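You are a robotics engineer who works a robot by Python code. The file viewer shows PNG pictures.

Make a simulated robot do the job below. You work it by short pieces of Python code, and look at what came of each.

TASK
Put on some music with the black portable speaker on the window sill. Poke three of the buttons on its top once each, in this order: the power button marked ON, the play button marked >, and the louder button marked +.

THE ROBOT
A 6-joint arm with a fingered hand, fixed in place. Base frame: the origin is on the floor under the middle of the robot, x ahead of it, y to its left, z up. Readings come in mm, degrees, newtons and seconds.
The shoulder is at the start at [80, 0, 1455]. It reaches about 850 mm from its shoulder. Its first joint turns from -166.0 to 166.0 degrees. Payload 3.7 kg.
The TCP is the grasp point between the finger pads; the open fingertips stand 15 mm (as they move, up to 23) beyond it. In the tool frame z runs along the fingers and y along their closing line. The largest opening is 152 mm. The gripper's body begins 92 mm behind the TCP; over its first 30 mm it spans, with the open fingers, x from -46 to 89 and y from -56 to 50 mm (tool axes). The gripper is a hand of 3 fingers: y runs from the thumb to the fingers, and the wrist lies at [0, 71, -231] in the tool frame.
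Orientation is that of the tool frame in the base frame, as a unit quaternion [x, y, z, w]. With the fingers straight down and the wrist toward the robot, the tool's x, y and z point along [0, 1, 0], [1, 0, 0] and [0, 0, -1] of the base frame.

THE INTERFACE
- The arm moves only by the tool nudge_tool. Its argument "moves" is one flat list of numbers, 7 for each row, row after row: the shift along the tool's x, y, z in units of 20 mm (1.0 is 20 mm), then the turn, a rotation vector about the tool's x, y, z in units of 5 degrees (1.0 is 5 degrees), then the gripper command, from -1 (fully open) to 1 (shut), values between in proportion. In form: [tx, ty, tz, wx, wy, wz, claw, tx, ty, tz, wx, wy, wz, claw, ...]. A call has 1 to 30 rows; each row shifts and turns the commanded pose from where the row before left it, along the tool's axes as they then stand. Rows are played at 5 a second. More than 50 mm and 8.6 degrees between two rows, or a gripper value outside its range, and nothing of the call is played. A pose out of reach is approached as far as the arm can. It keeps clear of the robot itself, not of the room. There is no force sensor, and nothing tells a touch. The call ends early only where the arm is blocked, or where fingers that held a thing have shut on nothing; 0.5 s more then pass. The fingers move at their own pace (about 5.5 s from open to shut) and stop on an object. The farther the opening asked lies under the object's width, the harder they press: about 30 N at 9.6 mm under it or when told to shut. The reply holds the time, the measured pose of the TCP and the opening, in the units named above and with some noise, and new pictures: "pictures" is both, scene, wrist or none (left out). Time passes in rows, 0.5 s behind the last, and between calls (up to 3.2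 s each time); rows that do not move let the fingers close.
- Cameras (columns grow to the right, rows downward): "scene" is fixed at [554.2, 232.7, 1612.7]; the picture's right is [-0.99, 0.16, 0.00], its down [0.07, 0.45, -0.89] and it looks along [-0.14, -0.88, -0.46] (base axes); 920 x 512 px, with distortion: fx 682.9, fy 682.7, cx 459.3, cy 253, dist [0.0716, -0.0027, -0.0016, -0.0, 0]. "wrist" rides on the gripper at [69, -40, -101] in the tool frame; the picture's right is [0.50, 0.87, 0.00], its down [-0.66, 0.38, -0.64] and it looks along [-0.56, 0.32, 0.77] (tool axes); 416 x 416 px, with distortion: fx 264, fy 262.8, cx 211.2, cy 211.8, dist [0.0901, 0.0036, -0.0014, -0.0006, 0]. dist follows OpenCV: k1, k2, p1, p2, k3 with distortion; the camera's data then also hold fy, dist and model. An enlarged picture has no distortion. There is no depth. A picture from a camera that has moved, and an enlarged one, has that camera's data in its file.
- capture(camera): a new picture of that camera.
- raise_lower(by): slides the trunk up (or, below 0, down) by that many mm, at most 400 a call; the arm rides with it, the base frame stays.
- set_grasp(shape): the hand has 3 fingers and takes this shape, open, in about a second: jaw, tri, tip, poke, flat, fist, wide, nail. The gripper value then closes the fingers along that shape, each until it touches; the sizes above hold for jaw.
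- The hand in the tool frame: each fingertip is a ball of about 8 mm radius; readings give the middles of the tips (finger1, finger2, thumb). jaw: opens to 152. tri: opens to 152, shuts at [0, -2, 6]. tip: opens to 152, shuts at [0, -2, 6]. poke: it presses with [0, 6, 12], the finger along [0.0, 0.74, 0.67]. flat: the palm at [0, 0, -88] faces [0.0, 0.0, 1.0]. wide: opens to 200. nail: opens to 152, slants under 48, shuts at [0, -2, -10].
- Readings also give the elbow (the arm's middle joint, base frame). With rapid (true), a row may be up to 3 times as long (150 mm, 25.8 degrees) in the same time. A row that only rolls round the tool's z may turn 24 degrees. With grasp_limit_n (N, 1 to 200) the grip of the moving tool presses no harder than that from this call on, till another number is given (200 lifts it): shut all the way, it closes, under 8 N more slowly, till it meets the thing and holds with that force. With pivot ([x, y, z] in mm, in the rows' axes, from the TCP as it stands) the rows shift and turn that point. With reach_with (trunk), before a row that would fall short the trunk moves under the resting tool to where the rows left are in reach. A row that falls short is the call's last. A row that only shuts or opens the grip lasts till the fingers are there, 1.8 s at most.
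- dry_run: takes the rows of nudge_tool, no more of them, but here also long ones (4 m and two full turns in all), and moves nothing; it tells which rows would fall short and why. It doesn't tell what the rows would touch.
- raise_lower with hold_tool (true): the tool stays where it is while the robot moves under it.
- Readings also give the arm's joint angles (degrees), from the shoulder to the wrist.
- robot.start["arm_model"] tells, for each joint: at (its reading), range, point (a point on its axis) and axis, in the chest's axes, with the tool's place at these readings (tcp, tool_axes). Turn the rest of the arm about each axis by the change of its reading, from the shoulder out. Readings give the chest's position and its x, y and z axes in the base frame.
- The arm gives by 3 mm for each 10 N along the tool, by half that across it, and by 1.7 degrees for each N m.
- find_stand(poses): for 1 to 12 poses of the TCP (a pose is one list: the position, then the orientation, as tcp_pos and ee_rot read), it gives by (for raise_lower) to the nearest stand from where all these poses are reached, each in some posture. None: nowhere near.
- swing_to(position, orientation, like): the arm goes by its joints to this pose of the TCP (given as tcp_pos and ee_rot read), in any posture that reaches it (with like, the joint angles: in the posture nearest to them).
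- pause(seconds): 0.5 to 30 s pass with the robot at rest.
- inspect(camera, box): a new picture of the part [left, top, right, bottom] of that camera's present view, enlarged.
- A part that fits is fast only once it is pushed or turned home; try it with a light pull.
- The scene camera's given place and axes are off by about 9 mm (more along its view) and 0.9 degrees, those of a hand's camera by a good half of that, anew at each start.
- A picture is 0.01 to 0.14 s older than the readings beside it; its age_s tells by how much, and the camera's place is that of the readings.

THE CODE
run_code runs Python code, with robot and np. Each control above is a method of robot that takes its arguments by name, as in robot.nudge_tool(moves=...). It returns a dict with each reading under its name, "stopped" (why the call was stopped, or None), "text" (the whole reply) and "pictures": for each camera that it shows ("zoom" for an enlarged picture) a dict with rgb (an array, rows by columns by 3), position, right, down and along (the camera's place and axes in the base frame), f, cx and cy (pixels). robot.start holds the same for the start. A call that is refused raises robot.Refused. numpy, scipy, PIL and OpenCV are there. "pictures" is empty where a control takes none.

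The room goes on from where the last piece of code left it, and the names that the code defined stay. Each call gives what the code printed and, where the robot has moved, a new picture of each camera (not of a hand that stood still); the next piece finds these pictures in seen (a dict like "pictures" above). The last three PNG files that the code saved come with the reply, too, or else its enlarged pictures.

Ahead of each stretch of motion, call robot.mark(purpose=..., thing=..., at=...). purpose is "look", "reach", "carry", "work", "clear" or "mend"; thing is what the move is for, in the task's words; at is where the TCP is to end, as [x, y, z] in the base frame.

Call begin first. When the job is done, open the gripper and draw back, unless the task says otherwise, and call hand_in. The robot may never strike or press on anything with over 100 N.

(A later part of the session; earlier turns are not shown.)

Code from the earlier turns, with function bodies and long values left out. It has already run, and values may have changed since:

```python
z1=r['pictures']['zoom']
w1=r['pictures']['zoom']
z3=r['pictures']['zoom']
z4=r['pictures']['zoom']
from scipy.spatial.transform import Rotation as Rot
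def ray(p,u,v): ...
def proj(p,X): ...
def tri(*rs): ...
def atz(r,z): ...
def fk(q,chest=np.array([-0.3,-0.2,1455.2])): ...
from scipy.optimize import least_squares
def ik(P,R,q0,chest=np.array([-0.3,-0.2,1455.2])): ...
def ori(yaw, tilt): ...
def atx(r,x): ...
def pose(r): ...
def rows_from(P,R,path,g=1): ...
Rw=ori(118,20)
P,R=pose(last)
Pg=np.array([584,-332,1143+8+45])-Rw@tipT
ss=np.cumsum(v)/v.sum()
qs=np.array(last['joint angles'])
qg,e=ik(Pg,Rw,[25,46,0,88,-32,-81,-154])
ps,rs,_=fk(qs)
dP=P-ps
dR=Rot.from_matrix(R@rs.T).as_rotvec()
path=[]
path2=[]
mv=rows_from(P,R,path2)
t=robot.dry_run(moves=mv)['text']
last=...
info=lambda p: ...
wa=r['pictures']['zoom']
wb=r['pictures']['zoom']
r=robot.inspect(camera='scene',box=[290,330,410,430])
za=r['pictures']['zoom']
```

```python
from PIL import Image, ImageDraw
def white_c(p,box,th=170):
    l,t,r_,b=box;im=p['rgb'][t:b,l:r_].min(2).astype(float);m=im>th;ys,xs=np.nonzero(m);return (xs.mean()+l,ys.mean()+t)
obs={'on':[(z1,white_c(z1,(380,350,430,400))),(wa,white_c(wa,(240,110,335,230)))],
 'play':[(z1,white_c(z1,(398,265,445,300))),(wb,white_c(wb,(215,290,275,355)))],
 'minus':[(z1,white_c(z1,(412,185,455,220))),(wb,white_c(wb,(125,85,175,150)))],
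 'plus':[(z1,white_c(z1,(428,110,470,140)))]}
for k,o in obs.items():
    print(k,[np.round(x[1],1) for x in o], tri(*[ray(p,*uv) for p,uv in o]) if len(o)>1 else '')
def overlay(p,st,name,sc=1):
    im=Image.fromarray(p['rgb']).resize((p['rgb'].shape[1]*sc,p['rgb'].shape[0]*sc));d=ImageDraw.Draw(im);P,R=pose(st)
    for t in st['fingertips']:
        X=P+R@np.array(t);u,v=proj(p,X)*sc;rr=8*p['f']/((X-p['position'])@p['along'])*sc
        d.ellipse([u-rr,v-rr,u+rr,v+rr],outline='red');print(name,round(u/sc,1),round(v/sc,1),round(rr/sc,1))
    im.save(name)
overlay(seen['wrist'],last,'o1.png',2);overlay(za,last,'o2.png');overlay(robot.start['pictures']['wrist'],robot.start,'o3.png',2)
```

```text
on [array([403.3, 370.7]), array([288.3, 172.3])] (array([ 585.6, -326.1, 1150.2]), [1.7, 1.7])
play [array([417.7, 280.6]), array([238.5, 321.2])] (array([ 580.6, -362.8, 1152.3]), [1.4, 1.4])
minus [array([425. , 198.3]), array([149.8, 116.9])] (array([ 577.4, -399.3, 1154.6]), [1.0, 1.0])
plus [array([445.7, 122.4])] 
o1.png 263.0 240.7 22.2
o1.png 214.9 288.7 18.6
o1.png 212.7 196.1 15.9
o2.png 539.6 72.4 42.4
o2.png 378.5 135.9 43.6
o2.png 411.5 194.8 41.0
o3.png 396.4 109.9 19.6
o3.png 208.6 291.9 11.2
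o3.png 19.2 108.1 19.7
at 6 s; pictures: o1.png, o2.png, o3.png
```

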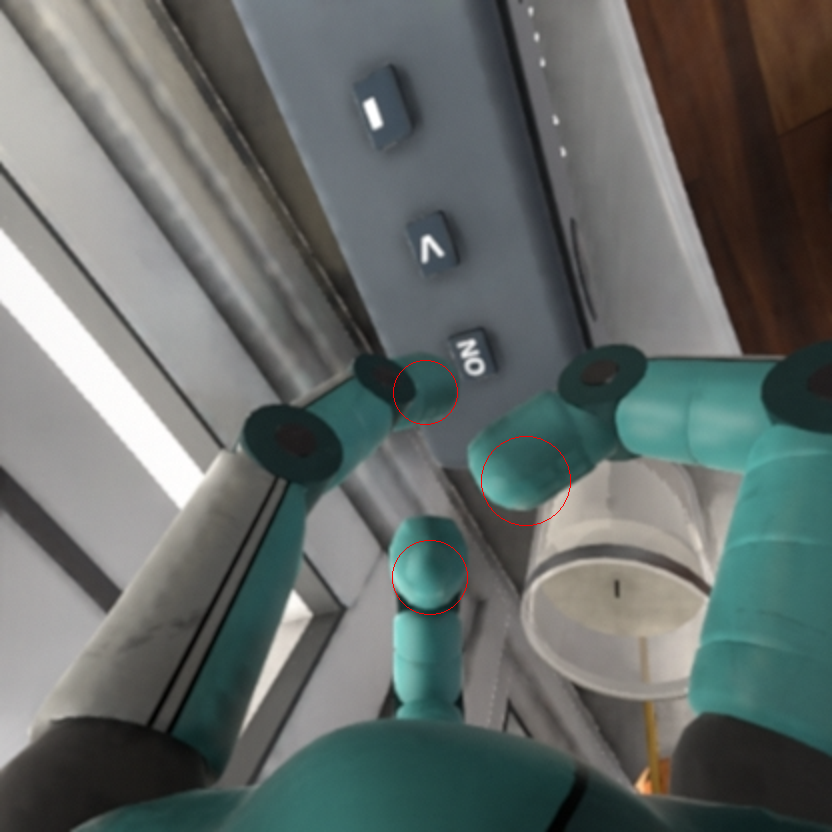

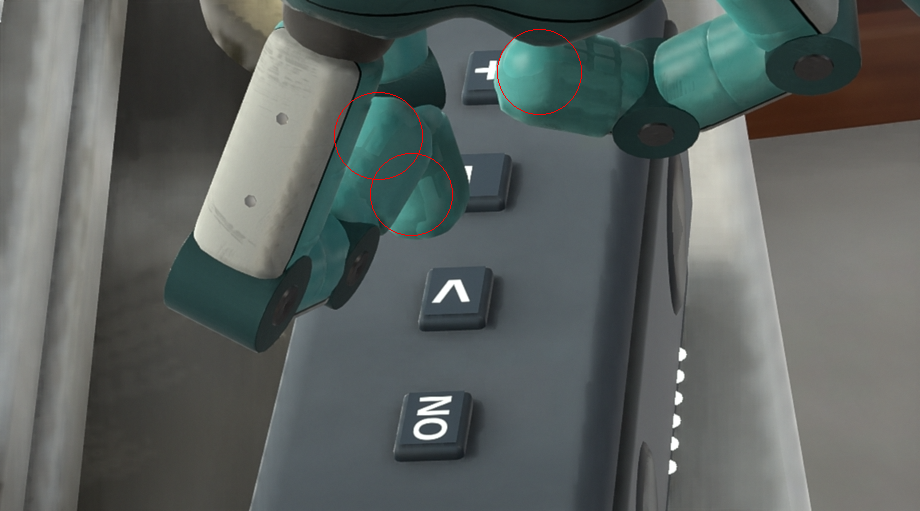

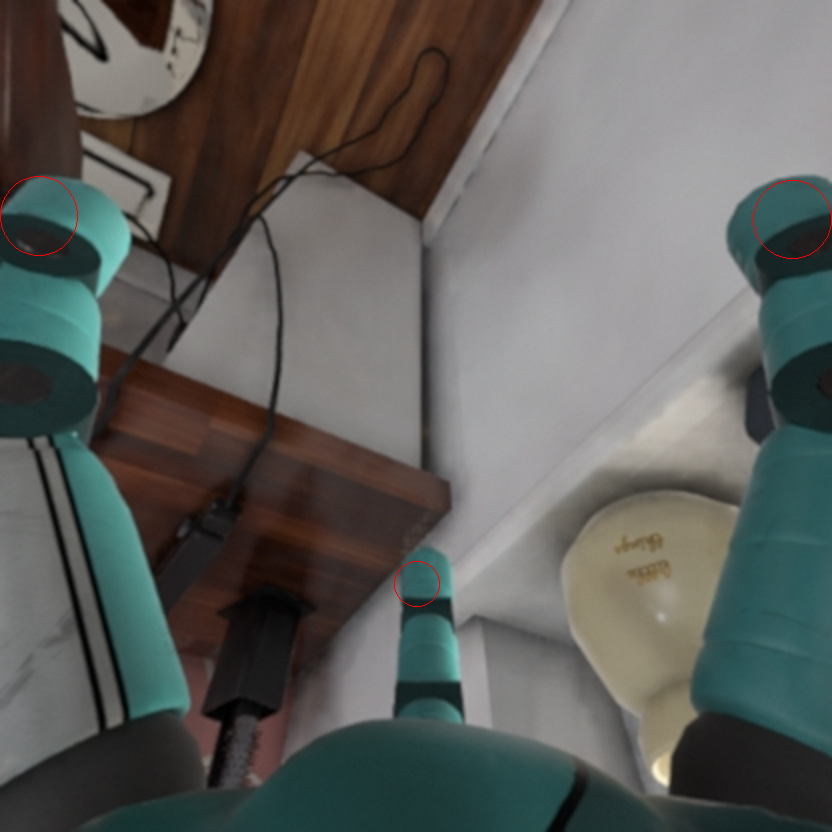

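```python
st0=robot.start; st1=last; w0=st0['pictures']['wrist']; wh=seen['wrist']
def corr(p,x,st=None):
    q=dict(p)
    if st is None: dp=x[0:3];dr=Rot.from_rotvec(np.radians(x[3:6])).as_matrix()
    else:
        R=pose(st)[1];dp=R@x[6:9];dr=Rot.from_rotvec(R@np.radians(x[9:12])).as_matrix()
    q['position']=p['position']+dp
    for k in('right','down','along'):q[k]=dr@p[k]
    return q
def tipw(st,i): P,R=pose(st);return P+R@np.array(st['fingertips'][i])
known=[(z3,None,tipw(st0,0),(358,452)),(z3,None,tipw(st0,1),(274,253)),(z3,None,tipw(st0,2),(638,309)),
 (za,None,tipw(st1,0),(540,82)),(za,None,tipw(st1,1),(386,142)),(za,None,tipw(st1,2),(422,194)),
 (wh,st1,tipw(st1,0),(257,232)),(wh,st1,tipw(st1,1),(214.5,283)),(wh,st1,tipw(st1,2),(212.5,193)),(w0,st0,tipw(st0,1),(214,286))]
O={k:[(p,None if p is z1 else st1,uv) for p,uv in o] for k,o in obs.items()}
free={'t':[(z4,None,(573,347)),(w1,st0,(285,213))],'l':[(z4,None,(570,305)),(w1,st0,(290,233))]}
def res_mm(p,X,uv): return (proj(p,X)-uv)*((X-p['position'])@p['along'])/p['f']
def BA():
    ks=list(O);fs=list(free)
    def f(x):
        r=[x[0:3]/6,x[3:6]/.55,x[6:9]/3,x[9:12]/.35]
        for p,st,X,uv in known: r.append(res_mm(corr(p,x,st),X,uv)/1.8)
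        for i,k in enumerate(ks):
            X=np.r_[x[13+2*i:15+2*i],x[12]]
            for p,st,uv in O[k]: r.append(res_mm(corr(p,x,st),X,uv)/.4)
        for i,k in enumerate(fs):
            X=x[13+2*len(ks)+3*i:][:3]
            for p,st,uv in free[k]: r.append(res_mm(corr(p,x,st),X,uv)/2)
        return np.concatenate(r)
    x0=np.r_[np.zeros(12),1150,np.tile([580,-380],len(ks)),np.tile([530,-560,1100],len(fs))]
    s=least_squares(f,x0);x=s.x;sd=np.sqrt(np.diag(np.linalg.inv(s.jac.T@s.jac)))
    print('cost',s.cost,x[:12].round(2),'z',x[12].round(1),sd[12].round(1))
    for i,k in enumerate(ks):print(k,x[13+2*i:15+2*i].round(1),sd[13+2*i:15+2*i].round(1))
    return x
xb=BA()
for k,uv in [('on',[(404,392),(468,391),(461,447),(396,448)]),('play',[(428,268),(489,267),(482,316),(420,317)])]:
    c=np.array([atz(ray(corr(za,xb),*u),xb[12]) for u in uv]);print(k,c.round(1).tolist(),c.mean(0))
c=np.array([atz(ray(corr(wa,xb,st1),*u),xb[12]) for u in [(232,128),(308,101),(346,214),(268,234)]]);print(c.round(1).tolist(),c.mean(0))
c=np.array([atz(ray(corr(wb,xb,st1),*u),xb[12]) for u in [(202,290),(252,269),(279,348),(229,366)]]);print(c.round(1).tolist(),c.mean(0))
```

```text
cost 10.746828709929224 [ 0.5  -5.35  3.1   0.49 -0.93 -0.51  2.72 -1.32 -6.02 -0.06  0.04  0.23] z 1150.9 1.4
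on [ 586.9 -325.2] [0.8 0.9]
play [ 582.  -363.4] [0.8 1.1]
minus [ 578.8 -402.2] [0.8 1.4]
plus [ 571.2 -441.6] [0.9 1.6]
on [[592.3, -333.0, 1150.9], [579.6, -331.0, 1150.9], [581.4, -314.5, 1150.9], [594.0, -316.6, 1150.9]] [ 586.82658491 -323.76708605 1150.92386844]
play [[586.8, -371.8, 1150.9], [574.1, -369.7, 1150.9], [576.1, -353.9, 1150.9], [588.7, -355.9, 1150.9]] [ 581.44235064 -362.84507829 1150.92386844]
[[590.9, -334.0, 1150.9], [580.0, -333.0, 1150.9], [582.5, -317.1, 1150.9], [593.7, -318.7, 1150.9]] [ 586.80069206 -325.70186297 1150.92386844]
[[585.7, -371.9, 1150.9], [574.8, -370.5, 1150.9], [577.2, -355.2, 1150.9], [588.2, -356.7, 1150.9]] [ 581.47506978 -363.56390067 1150.92386844]
at 6 s; pictures: none, as the robot has not moved
```

```python
tipT=np.array([0,0,6.5])
BT={'on':np.array([586.8,-325,1151.]),'play':np.array([581.5,-363.3,1151.]),'plus':np.array([570.7,-440.5,1151.])}
def tcp_for(k,h): return BT[k]+[0,0,8+h]-Rw@tipT
def shift_rows(ds):
    R=pose(last)[1];out=[]
    for d in ds: out+=list(R.T@np.array(d,float)/20)+[0,0,0,1]
    return [float(x) for x in out]
P,R=pose(last);g=tcp_for('on',8);d=g-P
robot.mark(purpose='reach',thing='power button marked ON on the speaker',at=[float(x) for x in g.round(0)])
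last=robot.nudge_tool(moves=shift_rows([d*f for f in (.15,.28,.28,.19,.1)]));print(last['text'],g,tipw(last,2))
st2=last
r=robot.inspect(camera='wrist',box=[150,70,300,230]); wc=r['pictures']['zoom']; info(wc)
r=robot.inspect(camera='scene',box=[290,360,410,460]); zb=r['pictures']['zoom']; info(zb)
```

```text
time_s: 7.9
tcp_pos: [588.9, -323.1, 1171.6]
ee_rot: [-0.237, 0.956, -0.168, 0.041]
opening: 0.0
shape: poke
fingertips: [[17.2, 9.9, -34.0], [-16.7, 9.9, -34.3], [-0.5, -0.4, 6.5]]
joint angles: [23.8, 42.7, 0.0, 86.2, -33.4, -77.8, -150.5]
elbow: [312.9, -103.0, 1230.3]
joints allow a turn about the tool's z of: [80.0, -20.0]
trunk travel left (down, up): [-815.0, 25.0]
chest position: [-0.3, 0.0, 1455.2]
chest axes: [[1.0, 0.0, 0.0], [0.0, 1.0, 0.0], [0.0, 0.0, 1.0]] [ 585.75630325 -323.0370919  1173.10800204] [ 590.54504175 -325.16059199 1165.62439976]
{'position': array([ 529.7, -357.7, 1280.7]), 'right': array([-0.8232,  0.4841, -0.2967]), 'down': array([0.3138, 0.8233, 0.4729]), 'along': array([ 0.4732,  0.2962, -0.8296]), 'f': 699.8, 'cx': 172.1, 'cy': 367.4, 'age_s': 0.033}
{'position': array([ 554.2,  232.7, 1612.7]), 'right': array([-0.9877,  0.1565,  0.    ]), 'down': array([ 0.0716,  0.4519, -0.8892]), 'along': array([-0.1391, -0.8782, -0.4576]), 'f': 3510.0, 'cx': 1018.5, 'cy': -547.8, 'age_s': 0.041}
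at 8 s; pictures: scene, wrist, 021_zoom.png, 022_zoom.png
```

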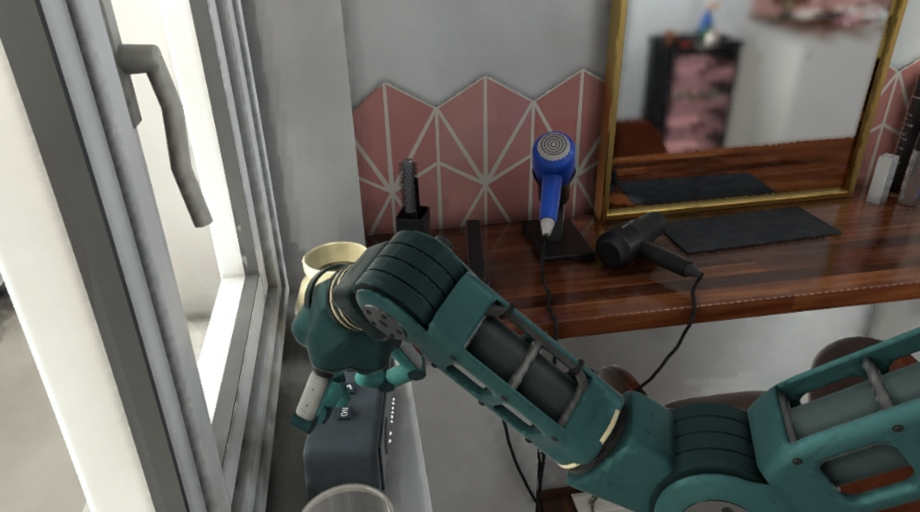

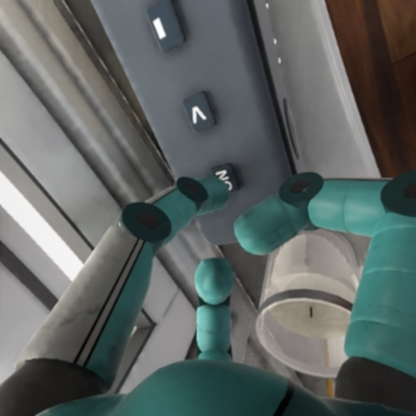

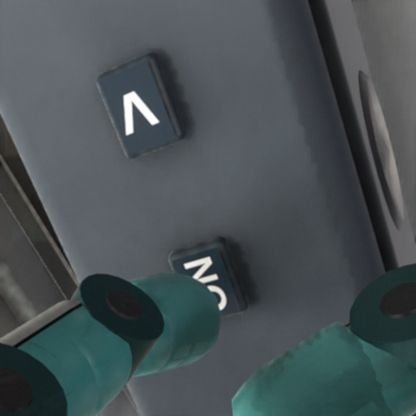

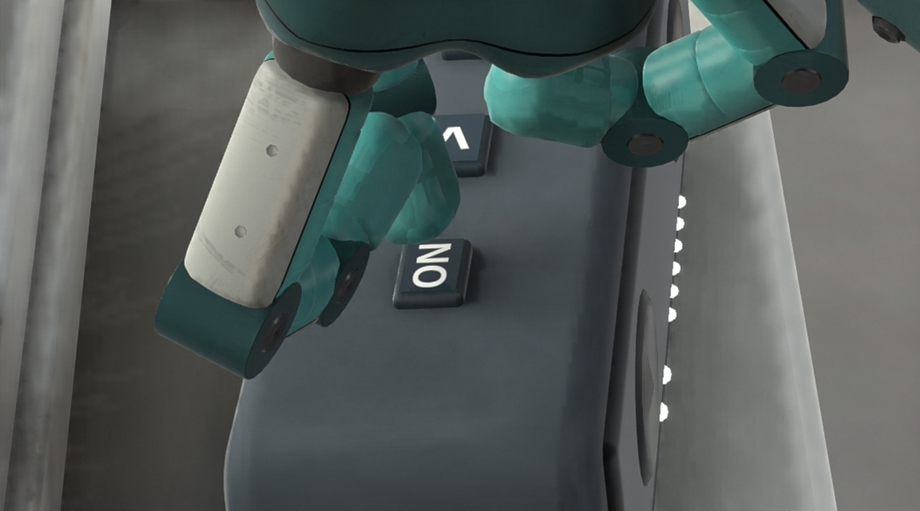

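```python
cmd=Pg+d
O['play'].append((wc,st2,white_c(wc,(115,82,168,142))))
O['minus'].append((seen['wrist'],st2,white_c(seen['wrist'],(148,10,175,45))))
xb=BA()
P0_,R0_=pose(st0);camT=R0_.T@(w0['position']-P0_);camR=R0_.T@np.array([w0['right'],w0['down'],w0['along']]).T
def pose_cam(p):
    R=np.array([p['right'],p['down'],p['along']]).T@camR.T;return p['position']-R@camT,R
for p in (wh,wa,wc,seen['wrist']):
    Pp,Rp=pose_cam(p);print(Pp.round(1),(Pp+Rp@np.array(last['fingertips'][2])).round(1))
print(cmd)
X=tipw(last,2);print(proj(corr(zb,xb),X),proj(corr(zb,xb),[X[0],X[1],1151]),proj(corr(wc,xb,st2),X),proj(corr(wc,xb,st2),[X[0],X[1],1151]))
```

```text
cost 13.17346350059789 [ 0.07 -4.1   3.06  0.44 -0.93 -0.47  4.12 -2.39 -6.85 -0.16 -0.11  0.25] z 1150.2 1.3
on [ 587.  -325.5] [0.8 0.9]
play [ 582.1 -363.8] [0.8 1. ]
minus [ 579. -403.] [0.8 1.3]
plus [ 571.4 -442.4] [0.9 1.5]
[ 585.6 -332.9 1202.5] [ 587.3 -335.  1196.6]
[ 585.6 -332.9 1202.5] [ 587.3 -335.  1196.6]
[ 590.6 -322.9 1171.9] [ 592.3 -324.9 1165.9]
[ 590.6 -322.9 1171.9] [ 592.3 -324.9 1165.9]
[ 587.79712    -323.64229292 1172.38346101]
[405.42004976 204.89574444] [412.53046521 262.78006404] [172.21531458 319.46722999] [191.84450132 291.60561601]
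at 8 s; pictures: none, as the robot has not moved
```

```python
def go(pts,**kw):
    global cmd,last
    out=[];c=cmd.copy()
    for p in pts: out+=list(Rw.T@(np.array(p,float)-c)/20)+[0,0,0,1];c=np.array(p,float)
    last=robot.nudge_tool(moves=[float(x) for x in out],**kw);cmd=c
    print({k:last[k] for k in('time_s','stopped','tcp_pos','ee_rot','fingertips')},'cmd',cmd.round(1),'tip',tipw(last,2).round(1))
camT=np.array([69,-40,-101.])
a=cmd+[-3.2,-.3,-3.5]
pts=[a,a+[0,0,-3.2],a+[0,0,-6],a+[0,0,-8]]
robot.mark(purpose='work',thing='power button marked ON on the speaker',at=[float(x) for x in pts[-1].round(0)])
go(pts)
r=robot.inspect(camera='wrist',box=[150,70,300,230]); wd=r['pictures']['zoom']; print(pose_cam(wd)[0])
r=robot.inspect(camera='scene',box=[290,360,410,460]); zc=r['pictures']['zoom']
```

```text
{'time_s': 9.1, 'stopped': None, 'tcp_pos': [587.3, -320.8, 1162.8], 'ee_rot': [-0.237, 0.956, -0.169, 0.042], 'fingertips': [[17.2, 9.9, -34.0], [-16.7, 9.9, -34.3], [-0.5, -0.4, 6.5]]} cmd [ 584.6 -323.9 1160.9] tip [ 589.  -322.9 1156.8]
[ 586.65957123 -321.90630054 1163.77013005]
at 9 s; pictures: scene, wrist, 025_zoom.png, 026_zoom.png
```

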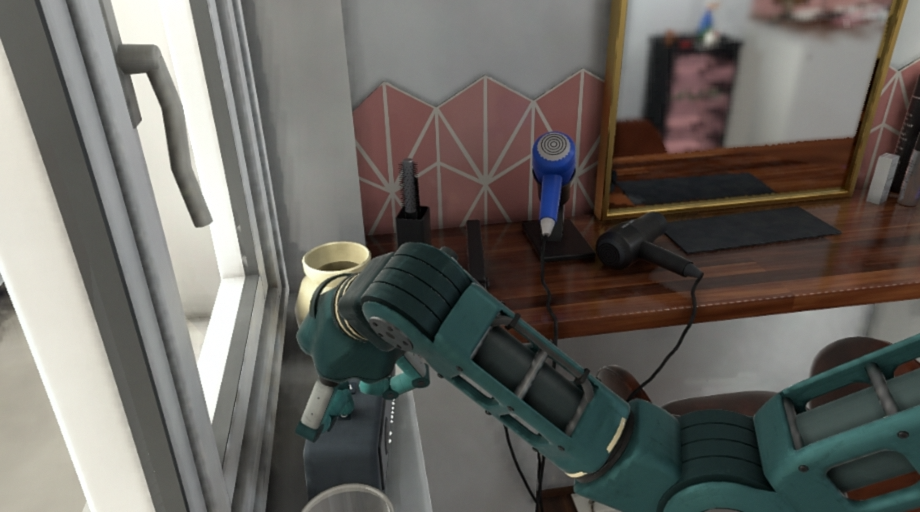

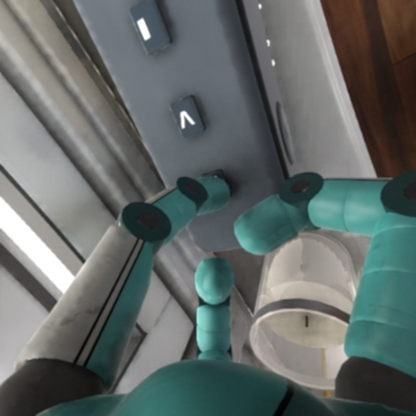

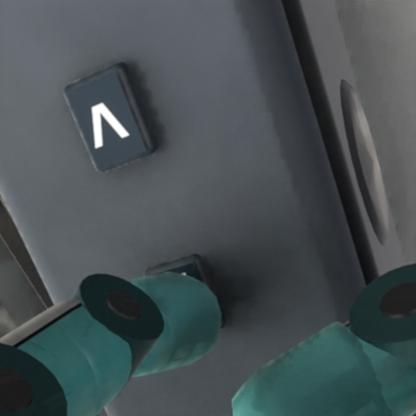

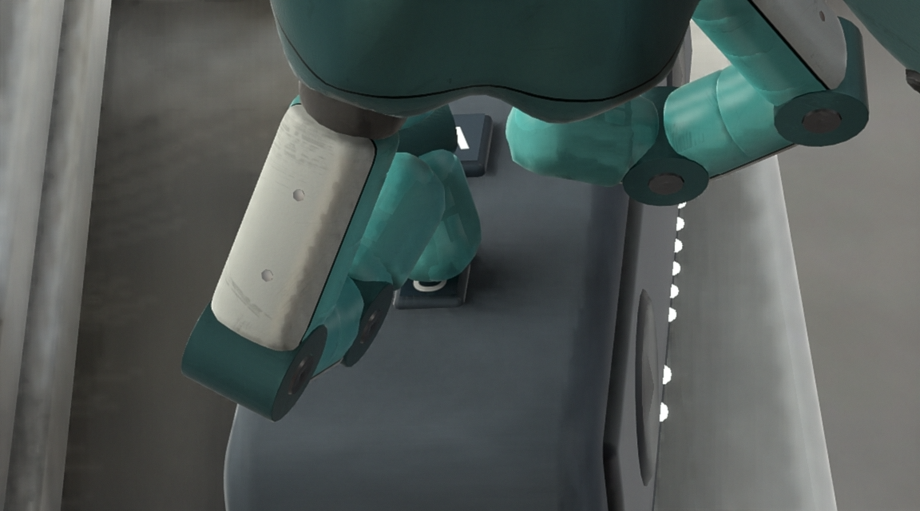

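```python
def crop(p,b,s): return Image.fromarray(p['rgb']).crop(b).resize(((b[2]-b[0])*s,(b[3]-b[1])*s),Image.BICUBIC)
def side(ims,name,gain=1.0):
    o=np.concatenate([np.array(i) for i in ims],1).astype(float)*gain;Image.fromarray(np.clip(o,0,255).astype('uint8')).save(name)
side([crop(p,(380,230,490,320),5) for p in (zb,zc)],'c.png',1.7)
for p in (zb,zc): print(p['cy'],p['rgb'][275:315,424:436].mean((1,2)).round(0))
r=robot.inspect(camera='scene',box=[330,380,430,500]);
```

```text
-547.8 [ 60.  60.  60.  59.  58.  55.  84. 179. 242. 233. 236. 196.  96.  44.
  50.  47.  42.  44.  47.  50.  55.  57.  57.  58.  56.  53.  50.  46.
  42.  38.  35.  33.  31.  46.  59.  63.  64.  65.  66.  69.]
-547.8 [ 65.  63.  61.  61.  64.  67.  49.  20.  17.  17.  23.  70. 116. 116.
 121. 116.  63.  27.  30.  31.  29.  31.  36.  40.  45.  48.  50.  50.
  49.  46.  42.  39.  37.  49.  59.  60.  61.  62.  63.  66.]
at 9 s; pictures: c.png
```

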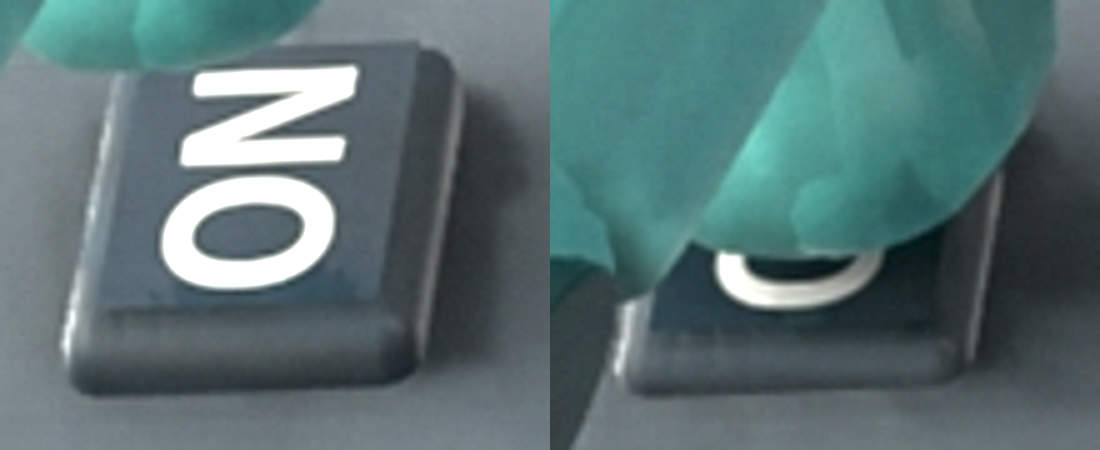

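```python
robot.mark(purpose='work',thing='power button marked ON on the speaker',at=[float(x) for x in (cmd+[0,0,-1.5]).round(0)])
go([cmd+[0,0,-1.5]])
r=robot.inspect(camera='wrist',box=[180,0,380,200]); we=r['pictures']['zoom']; print(pose_cam(we)[0])
r=robot.inspect(camera='scene',box=[290,360,410,460]); zd=r['pictures']['zoom']
side([crop(p,(380,230,490,320),4) for p in (zb,zc,zd)],'c.png',1.7)
Image.fromarray(we['rgb']).resize((832,832)).save('d.png')
for p in (zb,zc,zd): print(p['cy'],p['rgb'][275:315,424:436].mean((1,2)).round(0))
```

```text
{'time_s': 9.8, 'stopped': None, 'tcp_pos': [586.7, -322.3, 1161.5], 'ee_rot': [-0.236, 0.956, -0.169, 0.042], 'fingertips': [[17.2, 9.9, -34.0], [-16.7, 9.9, -34.3], [-0.5, -0.4, 6.5]]} cmd [ 584.6 -323.9 1159.4] tip [ 588.4 -324.4 1155.5]
[ 586.7741058  -321.38486713 1162.63519784]
-547.8 [ 60.  60.  60.  59.  58.  55.  84. 179. 242. 233. 236. 196.  96.  44.
  50.  47.  42.  44.  47.  50.  55.  57.  57.  58.  56.  53.  50.  46.
  42.  38.  35.  33.  31.  46.  59.  63.  64.  65.  66.  69.]
-547.8 [ 65.  63.  61.  61.  64.  67.  49.  20.  17.  17.  23.  70. 116. 116.
 121. 116.  63.  27.  30.  31.  29.  31.  36.  40.  45.  48.  50.  50.
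  49.  46.  42.  39.  37.  49.  59.  60.  61.  62.  63.  66.]
-547.8 [ 72.  69.  66.  65.  62.  59.  59.  59.  62.  55.  28.  16.  19.  17.
  35.  86. 120. 115. 121.  98.  44.  23.  27.  29.  34.  37.  41.  44.
  48.  52.  52.  52.  52.  59.  60.  60.  62.  63.  63.  66.]
at 10 s; pictures: scene, wrist, c.png, d.png
```

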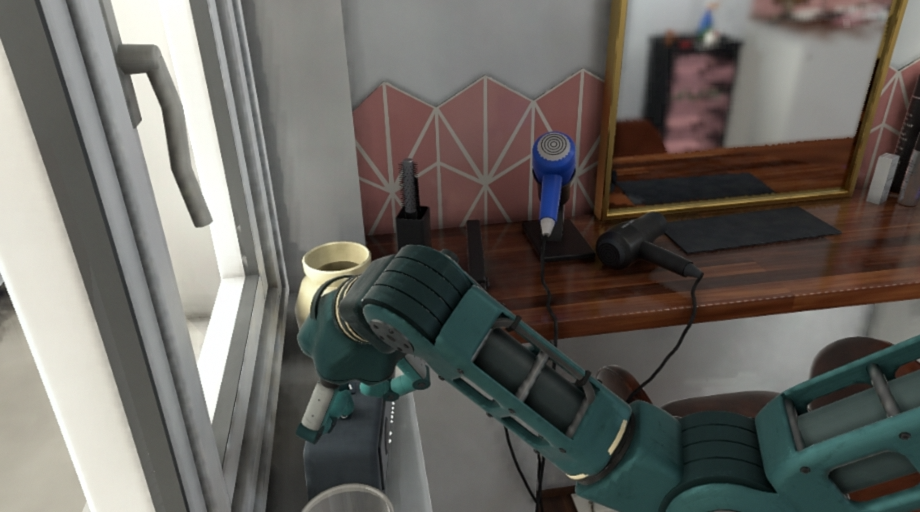

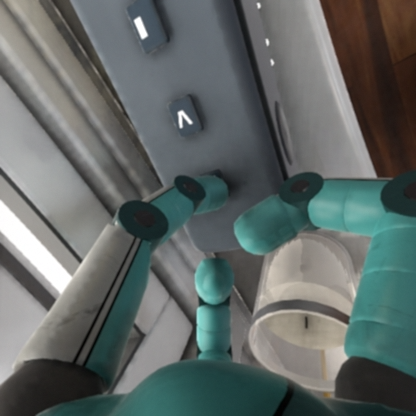

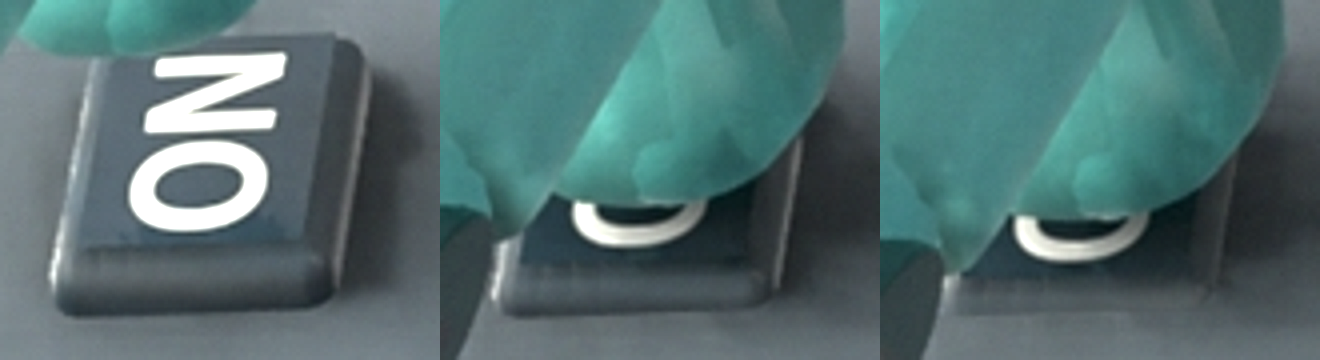

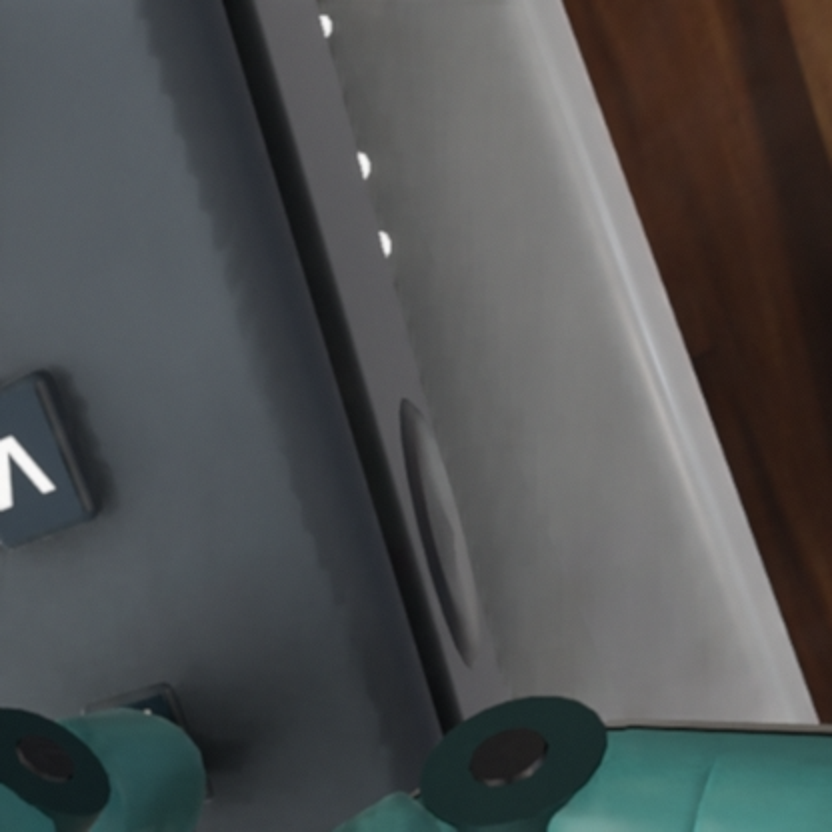

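```python
robot.mark(purpose='work',thing='power button marked ON on the speaker',at=[float(x) for x in (cmd+[0,0,-2]).round(0)])
go([cmd+[0,0,-2]])
r=robot.inspect(camera='wrist',box=[180,0,380,200]); we=r['pictures']['zoom']; print(pose_cam(we)[0])
r=robot.inspect(camera='scene',box=[290,360,410,460]); ze=r['pictures']['zoom']
side([crop(p,(380,230,490,320),4) for p in (zb,zd,ze)],'c.png',1.7)
Image.fromarray(ze['rgb']).save('d.png')
for p in (zd,ze): print(p['cy'],p['rgb'][275:315,424:436].mean((1,2)).round(0))
```

```text
{'time_s': 10.4, 'stopped': None, 'tcp_pos': [586.4, -322.3, 1161.4], 'ee_rot': [-0.237, 0.955, -0.171, 0.044], 'fingertips': [[17.2, 9.9, -34.0], [-16.7, 9.9, -34.3], [-0.5, -0.4, 6.5]]} cmd [ 584.6 -323.9 1157.4] tip [ 588.1 -324.4 1155.4]
[ 585.24038282 -322.22865239 1161.90201895]
-547.8 [ 72.  69.  66.  65.  62.  59.  59.  59.  62.  55.  28.  16.  19.  17.
  35.  86. 120. 115. 121.  98.  44.  23.  27.  29.  34.  37.  41.  44.
  48.  52.  52.  52.  52.  59.  60.  60.  62.  63.  63.  66.]
-547.8 [ 70.  67.  65.  63.  61.  59.  58.  60.  61.  52.  24.  18.  20.  18.
  38.  94. 130. 125. 130. 105.  48.  27.  32.  32.  33.  37.  40.  44.
  48.  51.  52.  52.  52.  59.  60.  59.  61.  63.  64.  65.]
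at 10 s; pictures: scene, wrist, c.png, d.png
```

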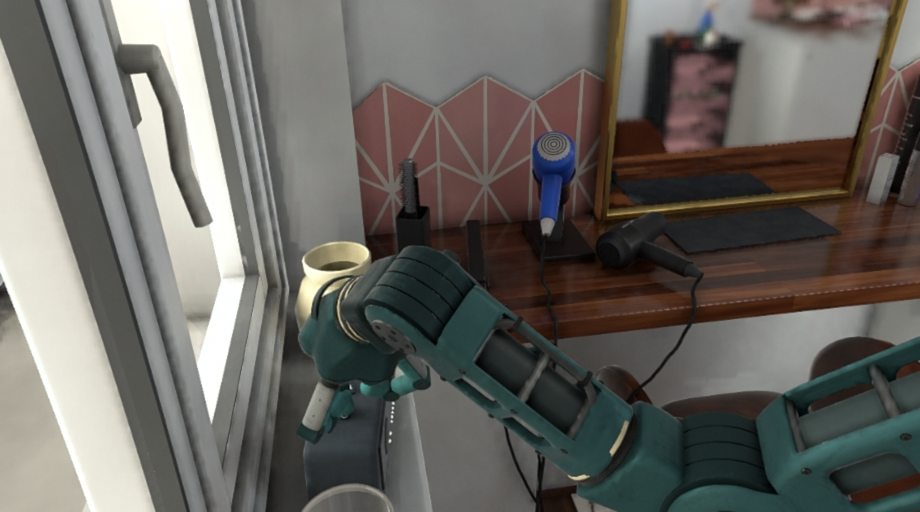

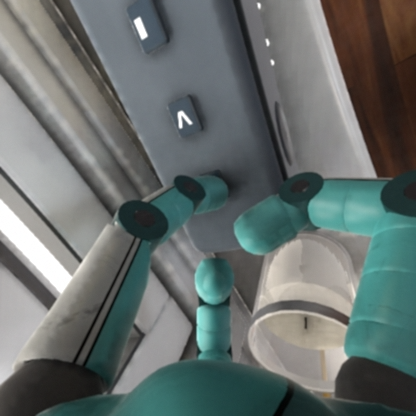

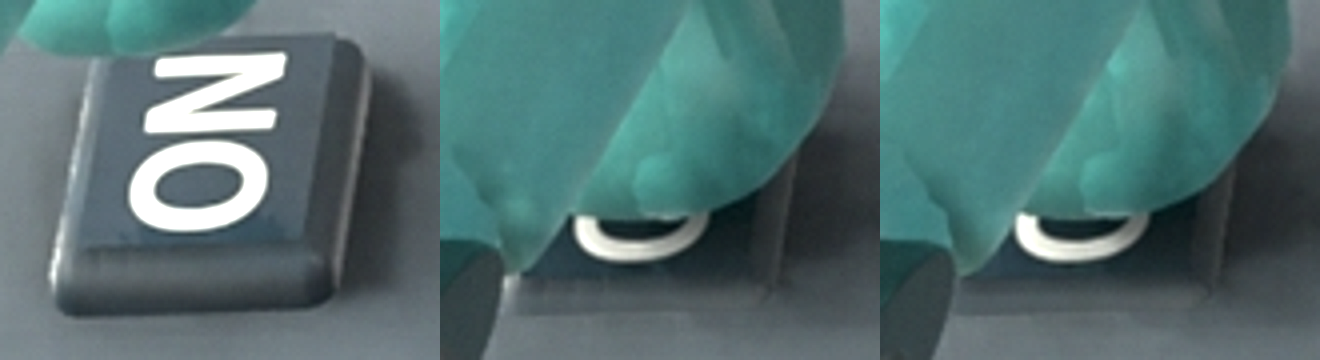

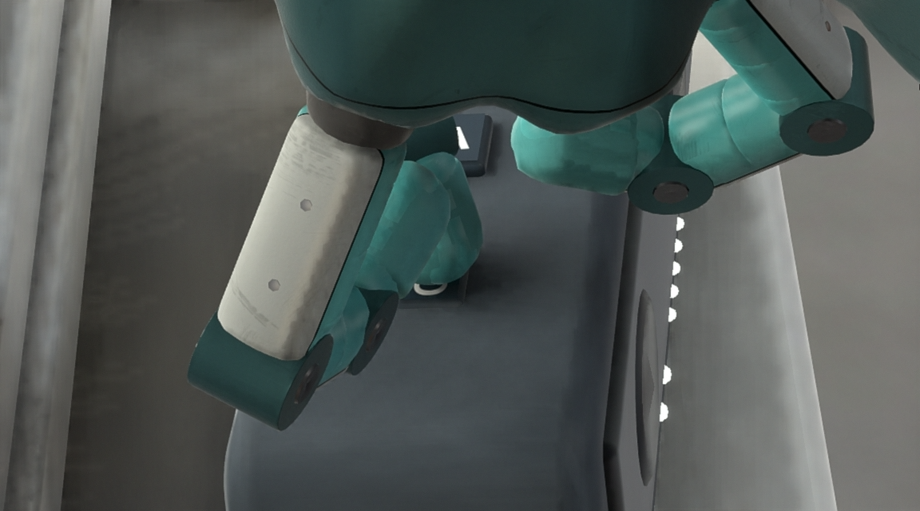

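```python
on_xy=cmd[:2].copy()
def hop(to_xy,n,ztop=1179,zend=1171):
    a=cmd[:2].copy();pts=[np.r_[a,1165],np.r_[a,1173]]
    for i in range(1,n+1):
        u=i/n;s_=3*u*u-2*u**3
        z=1173+(zend-1173)*u+(ztop-1172)*np.sin(np.pi*u)**.7 if i<n else zend
        pts.append(np.r_[a+(to_xy-a)*s_,z])
    return pts
play_xy=on_xy+[-5.2,-38.2]
pts=hop(play_xy,5)
robot.mark(purpose='reach',thing='play button marked > on the speaker',at=[float(x) for x in pts[-1].round(0)])
go(pts);st3=last
r=robot.inspect(camera='wrist',box=[100,0,330,230]); wf=r['pictures']['zoom']; print(pose_cam(wf)[0])
r=robot.inspect(camera='scene',box=[290,345,410,445]); zf=r['pictures']['zoom']
```

```text
{'time_s': 12.3, 'stopped': None, 'tcp_pos': [580.7, -360.5, 1171.0], 'ee_rot': [-0.238, 0.956, -0.167, 0.04], 'fingertips': [[17.2, 9.9, -34.0], [-16.7, 9.9, -34.3], [-0.5, -0.4, 6.5]]} cmd [ 579.4 -362.1 1171. ] tip [ 582.3 -362.5 1165. ]
[ 580.80205026 -360.73254056 1171.59687916]
at 12 s; pictures: scene, wrist, 038_zoom.png, 039_zoom.png
```

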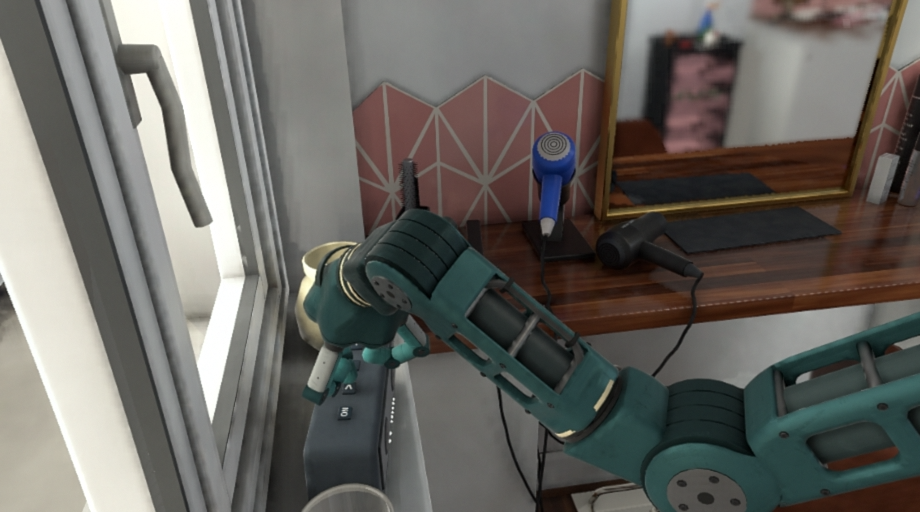

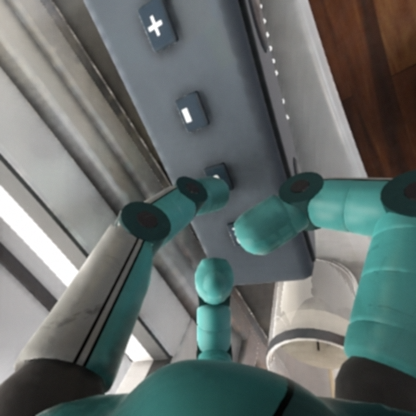

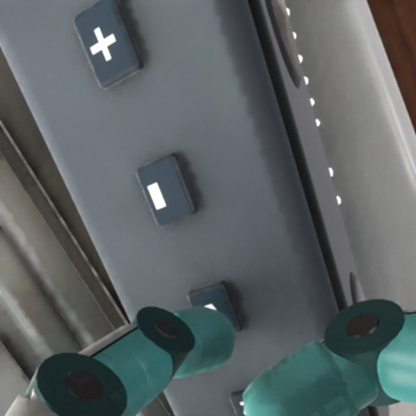

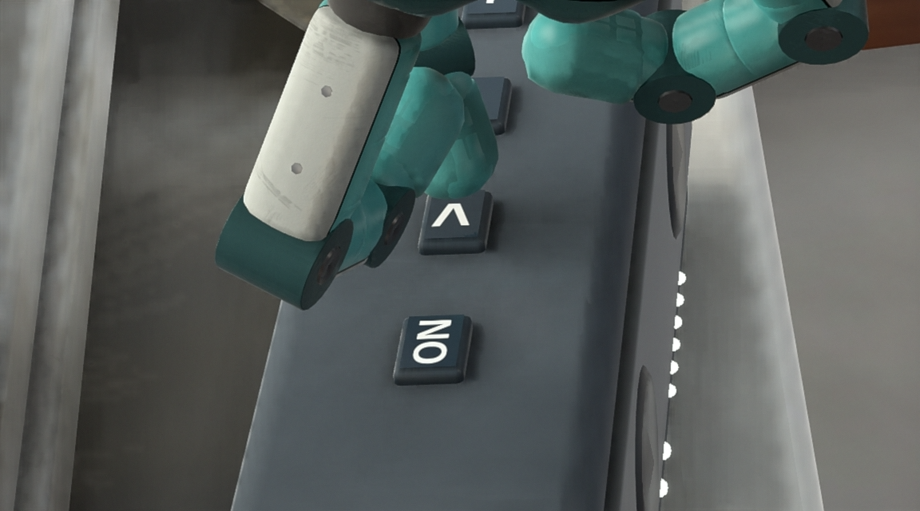

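```python
print(tri(ray(corr(zf,xb),667,451),ray(corr(wf,xb,st3),331,171)),tri(ray(corr(zf,xb),664,488),ray(corr(wf,xb,st3),339,200)))
pts=[np.r_[play_xy,z] for z in (1167,1163,1160,1157.6)]
robot.mark(purpose='work',thing='play button marked > on the speaker',at=[float(x) for x in pts[-1].round(0)])
go(pts)
r=robot.inspect(camera='wrist',box=[100,0,330,230]); wg=r['pictures']['zoom']; print(pose_cam(wg)[0]); st4=last
r=robot.inspect(camera='scene',box=[290,345,410,445]); zg=r['pictures']['zoom']
side([crop(p,(400,175,510,265),5) for p in (zf,zg)],'c.png',1.7)
Image.fromarray(zg['rgb']).save('d.png');Image.fromarray(wg['rgb']).save('e.png')
for p in (zf,zg): print(p['cy'],p['rgb'][215:260,460:470].mean((1,2)).round(0))
```

```text
(array([ 541.9, -379. , 1065.1]), [0.6, 0.6]) (array([ 543.5, -366.9, 1065.5]), [0.6, 0.6])
{'time_s': 13.3, 'stopped': None, 'tcp_pos': [579.4, -360.5, 1161.5], 'ee_rot': [-0.237, 0.955, -0.171, 0.042], 'fingertips': [[17.2, 9.9, -34.0], [-16.7, 9.9, -34.3], [-0.5, -0.4, 6.5]]} cmd [ 579.4 -362.1 1157.6] tip [ 581.1 -362.6 1155.5]
[ 581.32774249 -360.12068677 1160.97327344]
-470.2 [156. 163. 171. 179. 186. 194. 203. 208. 212. 215. 115.  55.  63.  63.
  64.  64.  64.  64.  64.  62.  58.  57.  44.  42.  46.  49.  54.  58.
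  58.  56.  55.  52.  48.  43.  40.  37.  34.  30.  38.  65.  67.  67.
  68.  70.  71.]
-470.2 [72. 72. 74. 73. 73. 72. 72. 70. 69. 66. 64. 62. 61. 59. 58. 58. 59. 58.
 38. 15. 13. 15. 15. 16. 16. 18. 19. 20. 20. 28. 38. 42. 44. 47. 51. 52.
 52. 52. 52. 55. 57. 59. 61. 63. 65.]
at 13 s; pictures: scene, wrist, c.png, d.png, e.png
```

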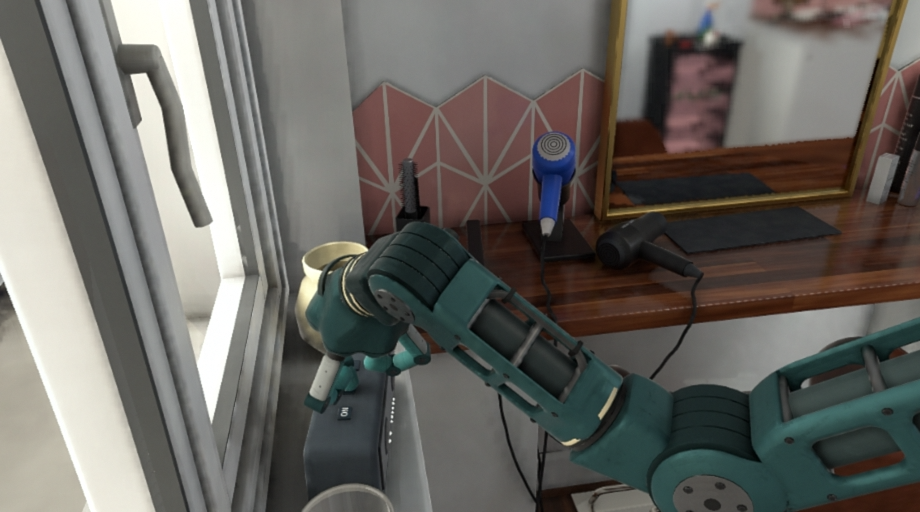

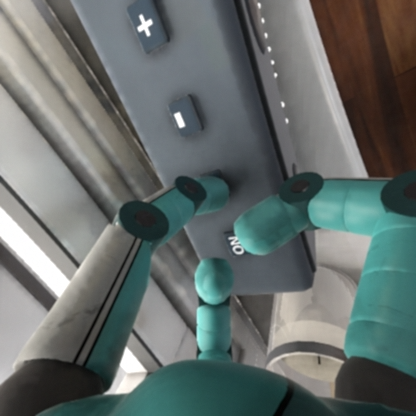

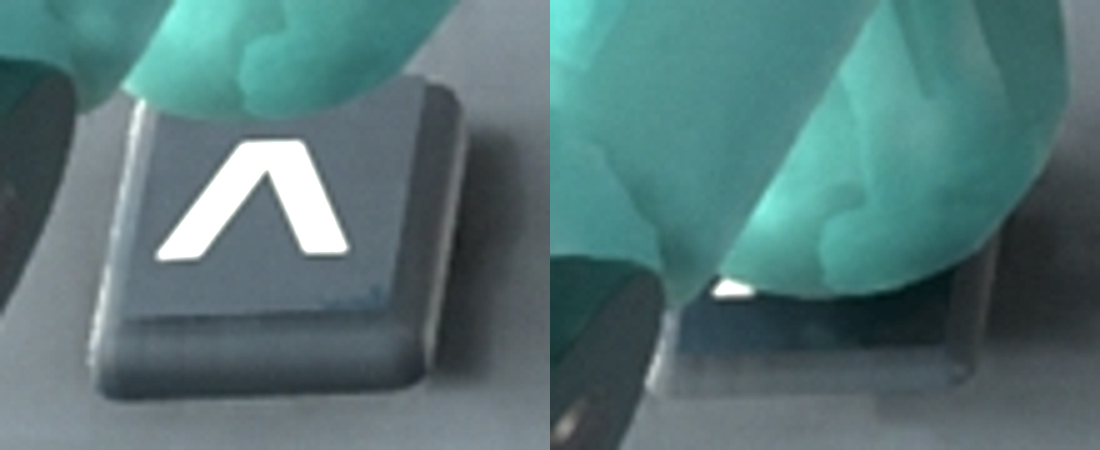

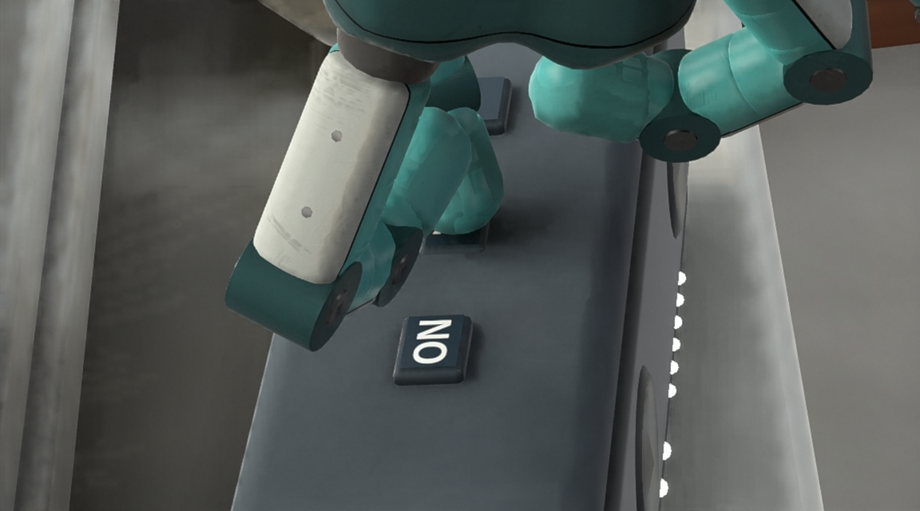

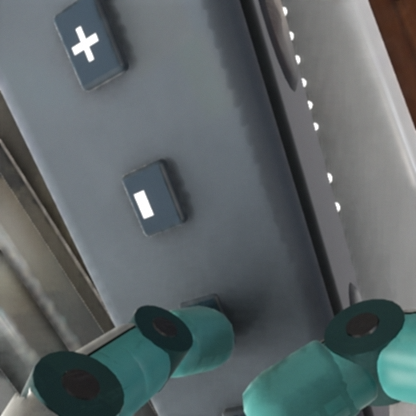

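```python
O['plus'].append((wf,st3,white_c(wf,(86,22,120,66))))
xb=BA()
c=np.array([atz(ray(corr(wf,xb,st3),*u),xb[12]) for u in [(74,18),(110,-4),(136,68),(101,88)]]);print(c.mean(0))
plus_xy=play_xy+[-10.3,-78.2]
pts=hop(plus_xy,7,ztop=1181)
robot.mark(purpose='reach',thing='louder button marked + on the speaker',at=[float(x) for x in pts[-1].round(0)])
go(pts);st5=last
r=robot.inspect(camera='wrist',box=[100,0,330,230]); wi=r['pictures']['zoom']; print(pose_cam(wi)[0])
r=robot.inspect(camera='scene',box=[295,305,415,405]); zi=r['pictures']['zoom']
```

```text
cost 13.2218586053245 [ 0.26 -4.45  3.11  0.46 -0.92 -0.48  4.19 -2.45 -6.96 -0.15 -0.11  0.24] z 1150.2 1.3
on [ 587.  -325.6] [0.8 0.9]
play [ 582.1 -363.9] [0.8 1. ]
minus [ 578.9 -403.1] [0.8 1.3]
plus [ 571.3 -442.3] [0.8 1.4]
[ 570.53443409 -441.81431566 1150.22966864]
{'time_s': 15.4, 'stopped': None, 'tcp_pos': [569.7, -438.6, 1172.5], 'ee_rot': [-0.238, 0.956, -0.167, 0.04], 'fingertips': [[17.2, 9.9, -34.0], [-16.7, 9.9, -34.3], [-0.5, -0.4, 6.5]]} cmd [ 569.1 -440.3 1171. ] tip [ 571.3 -440.6 1166.5]
[ 572.18842752 -438.52373007 1173.46093913]
at 15 s; pictures: scene, wrist, 046_zoom.png, 047_zoom.png
```

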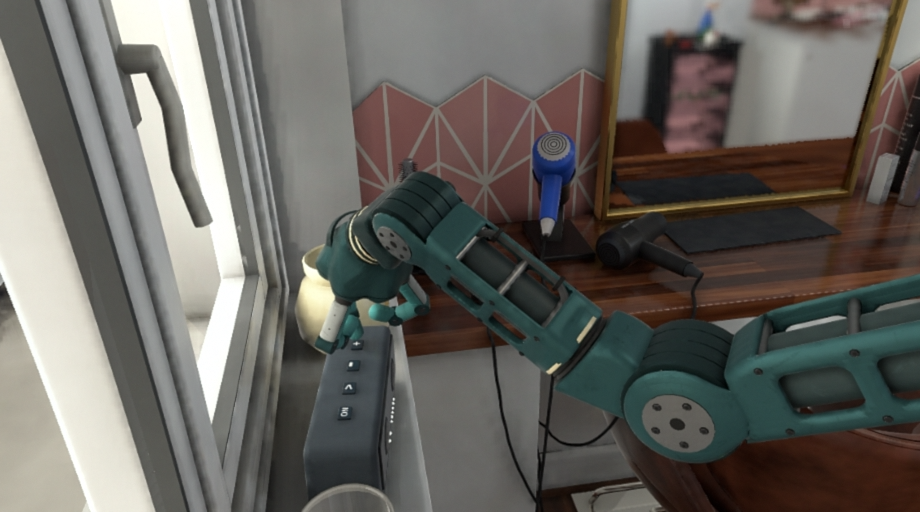

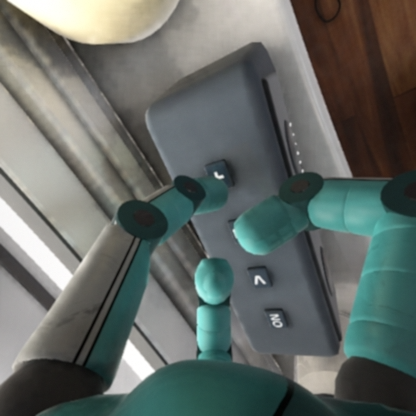

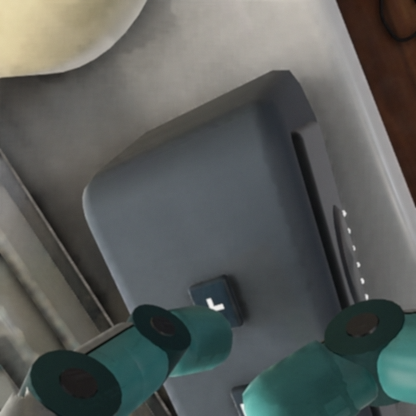

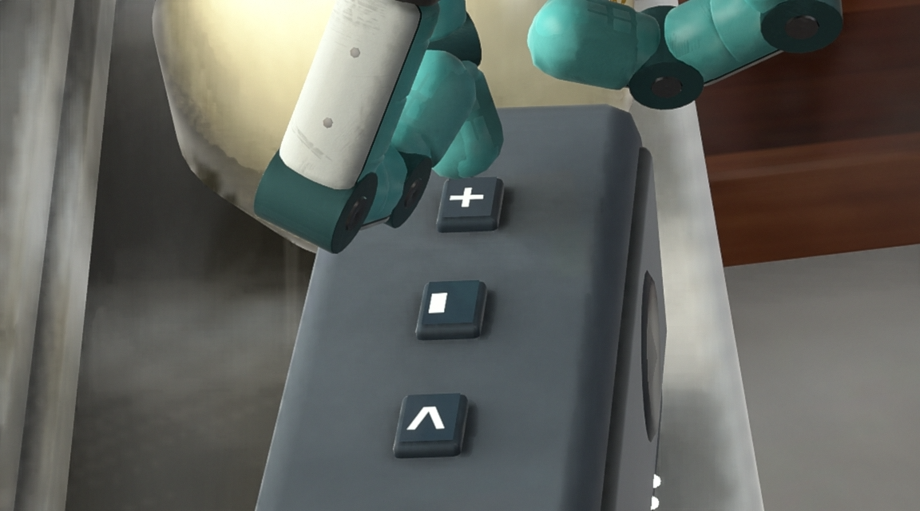

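```python
plus_xy=plus_xy+[-.4,-.4]
pts=[np.r_[plus_xy,z] for z in (1167,1163,1159.6,1157)]
robot.mark(purpose='work',thing='louder button marked + on the speaker',at=[float(x) for x in pts[-1].round(0)])
go(pts)
r=robot.inspect(camera='scene',box=[295,305,415,405]); zj=r['pictures']['zoom']
side([crop(p,(415,155,525,245),5) for p in (zi,zj)],'c.png',1.7)
Image.fromarray(zj['rgb']).save('d.png')
for p in (zi,zj): print(p['cy'],p['rgb'][205:240,455:475].mean((1,2)).round(0))
```

```text
{'time_s': 16.7, 'stopped': None, 'tcp_pos': [569.6, -439.4, 1163.0], 'ee_rot': [-0.236, 0.956, -0.171, 0.043], 'fingertips': [[17.2, 9.9, -34.0], [-16.7, 9.9, -34.3], [-0.5, -0.4, 6.5]]} cmd [ 568.7 -440.7 1157. ] tip [ 571.3 -441.5 1157. ]
-265.8 [138. 121.  80.  72.  74.  73.  73.  73.  73.  73.  74.  60.  49.  52.
  56.  59.  62.  60.  58.  54.  50.  45.  42.  40.  40.  38.  44.  69.
  81.  79.  81.  81.  83.  86.  87.]
-265.8 [94. 92. 89. 87. 84. 80. 76. 73. 71. 70. 69. 53. 29. 22. 24. 25. 25. 26.
 30. 35. 39. 42. 46. 49. 51. 50. 57. 67. 68. 70. 74. 75. 76. 78. 78.]
at 17 s; pictures: scene, wrist, c.png, d.png
```

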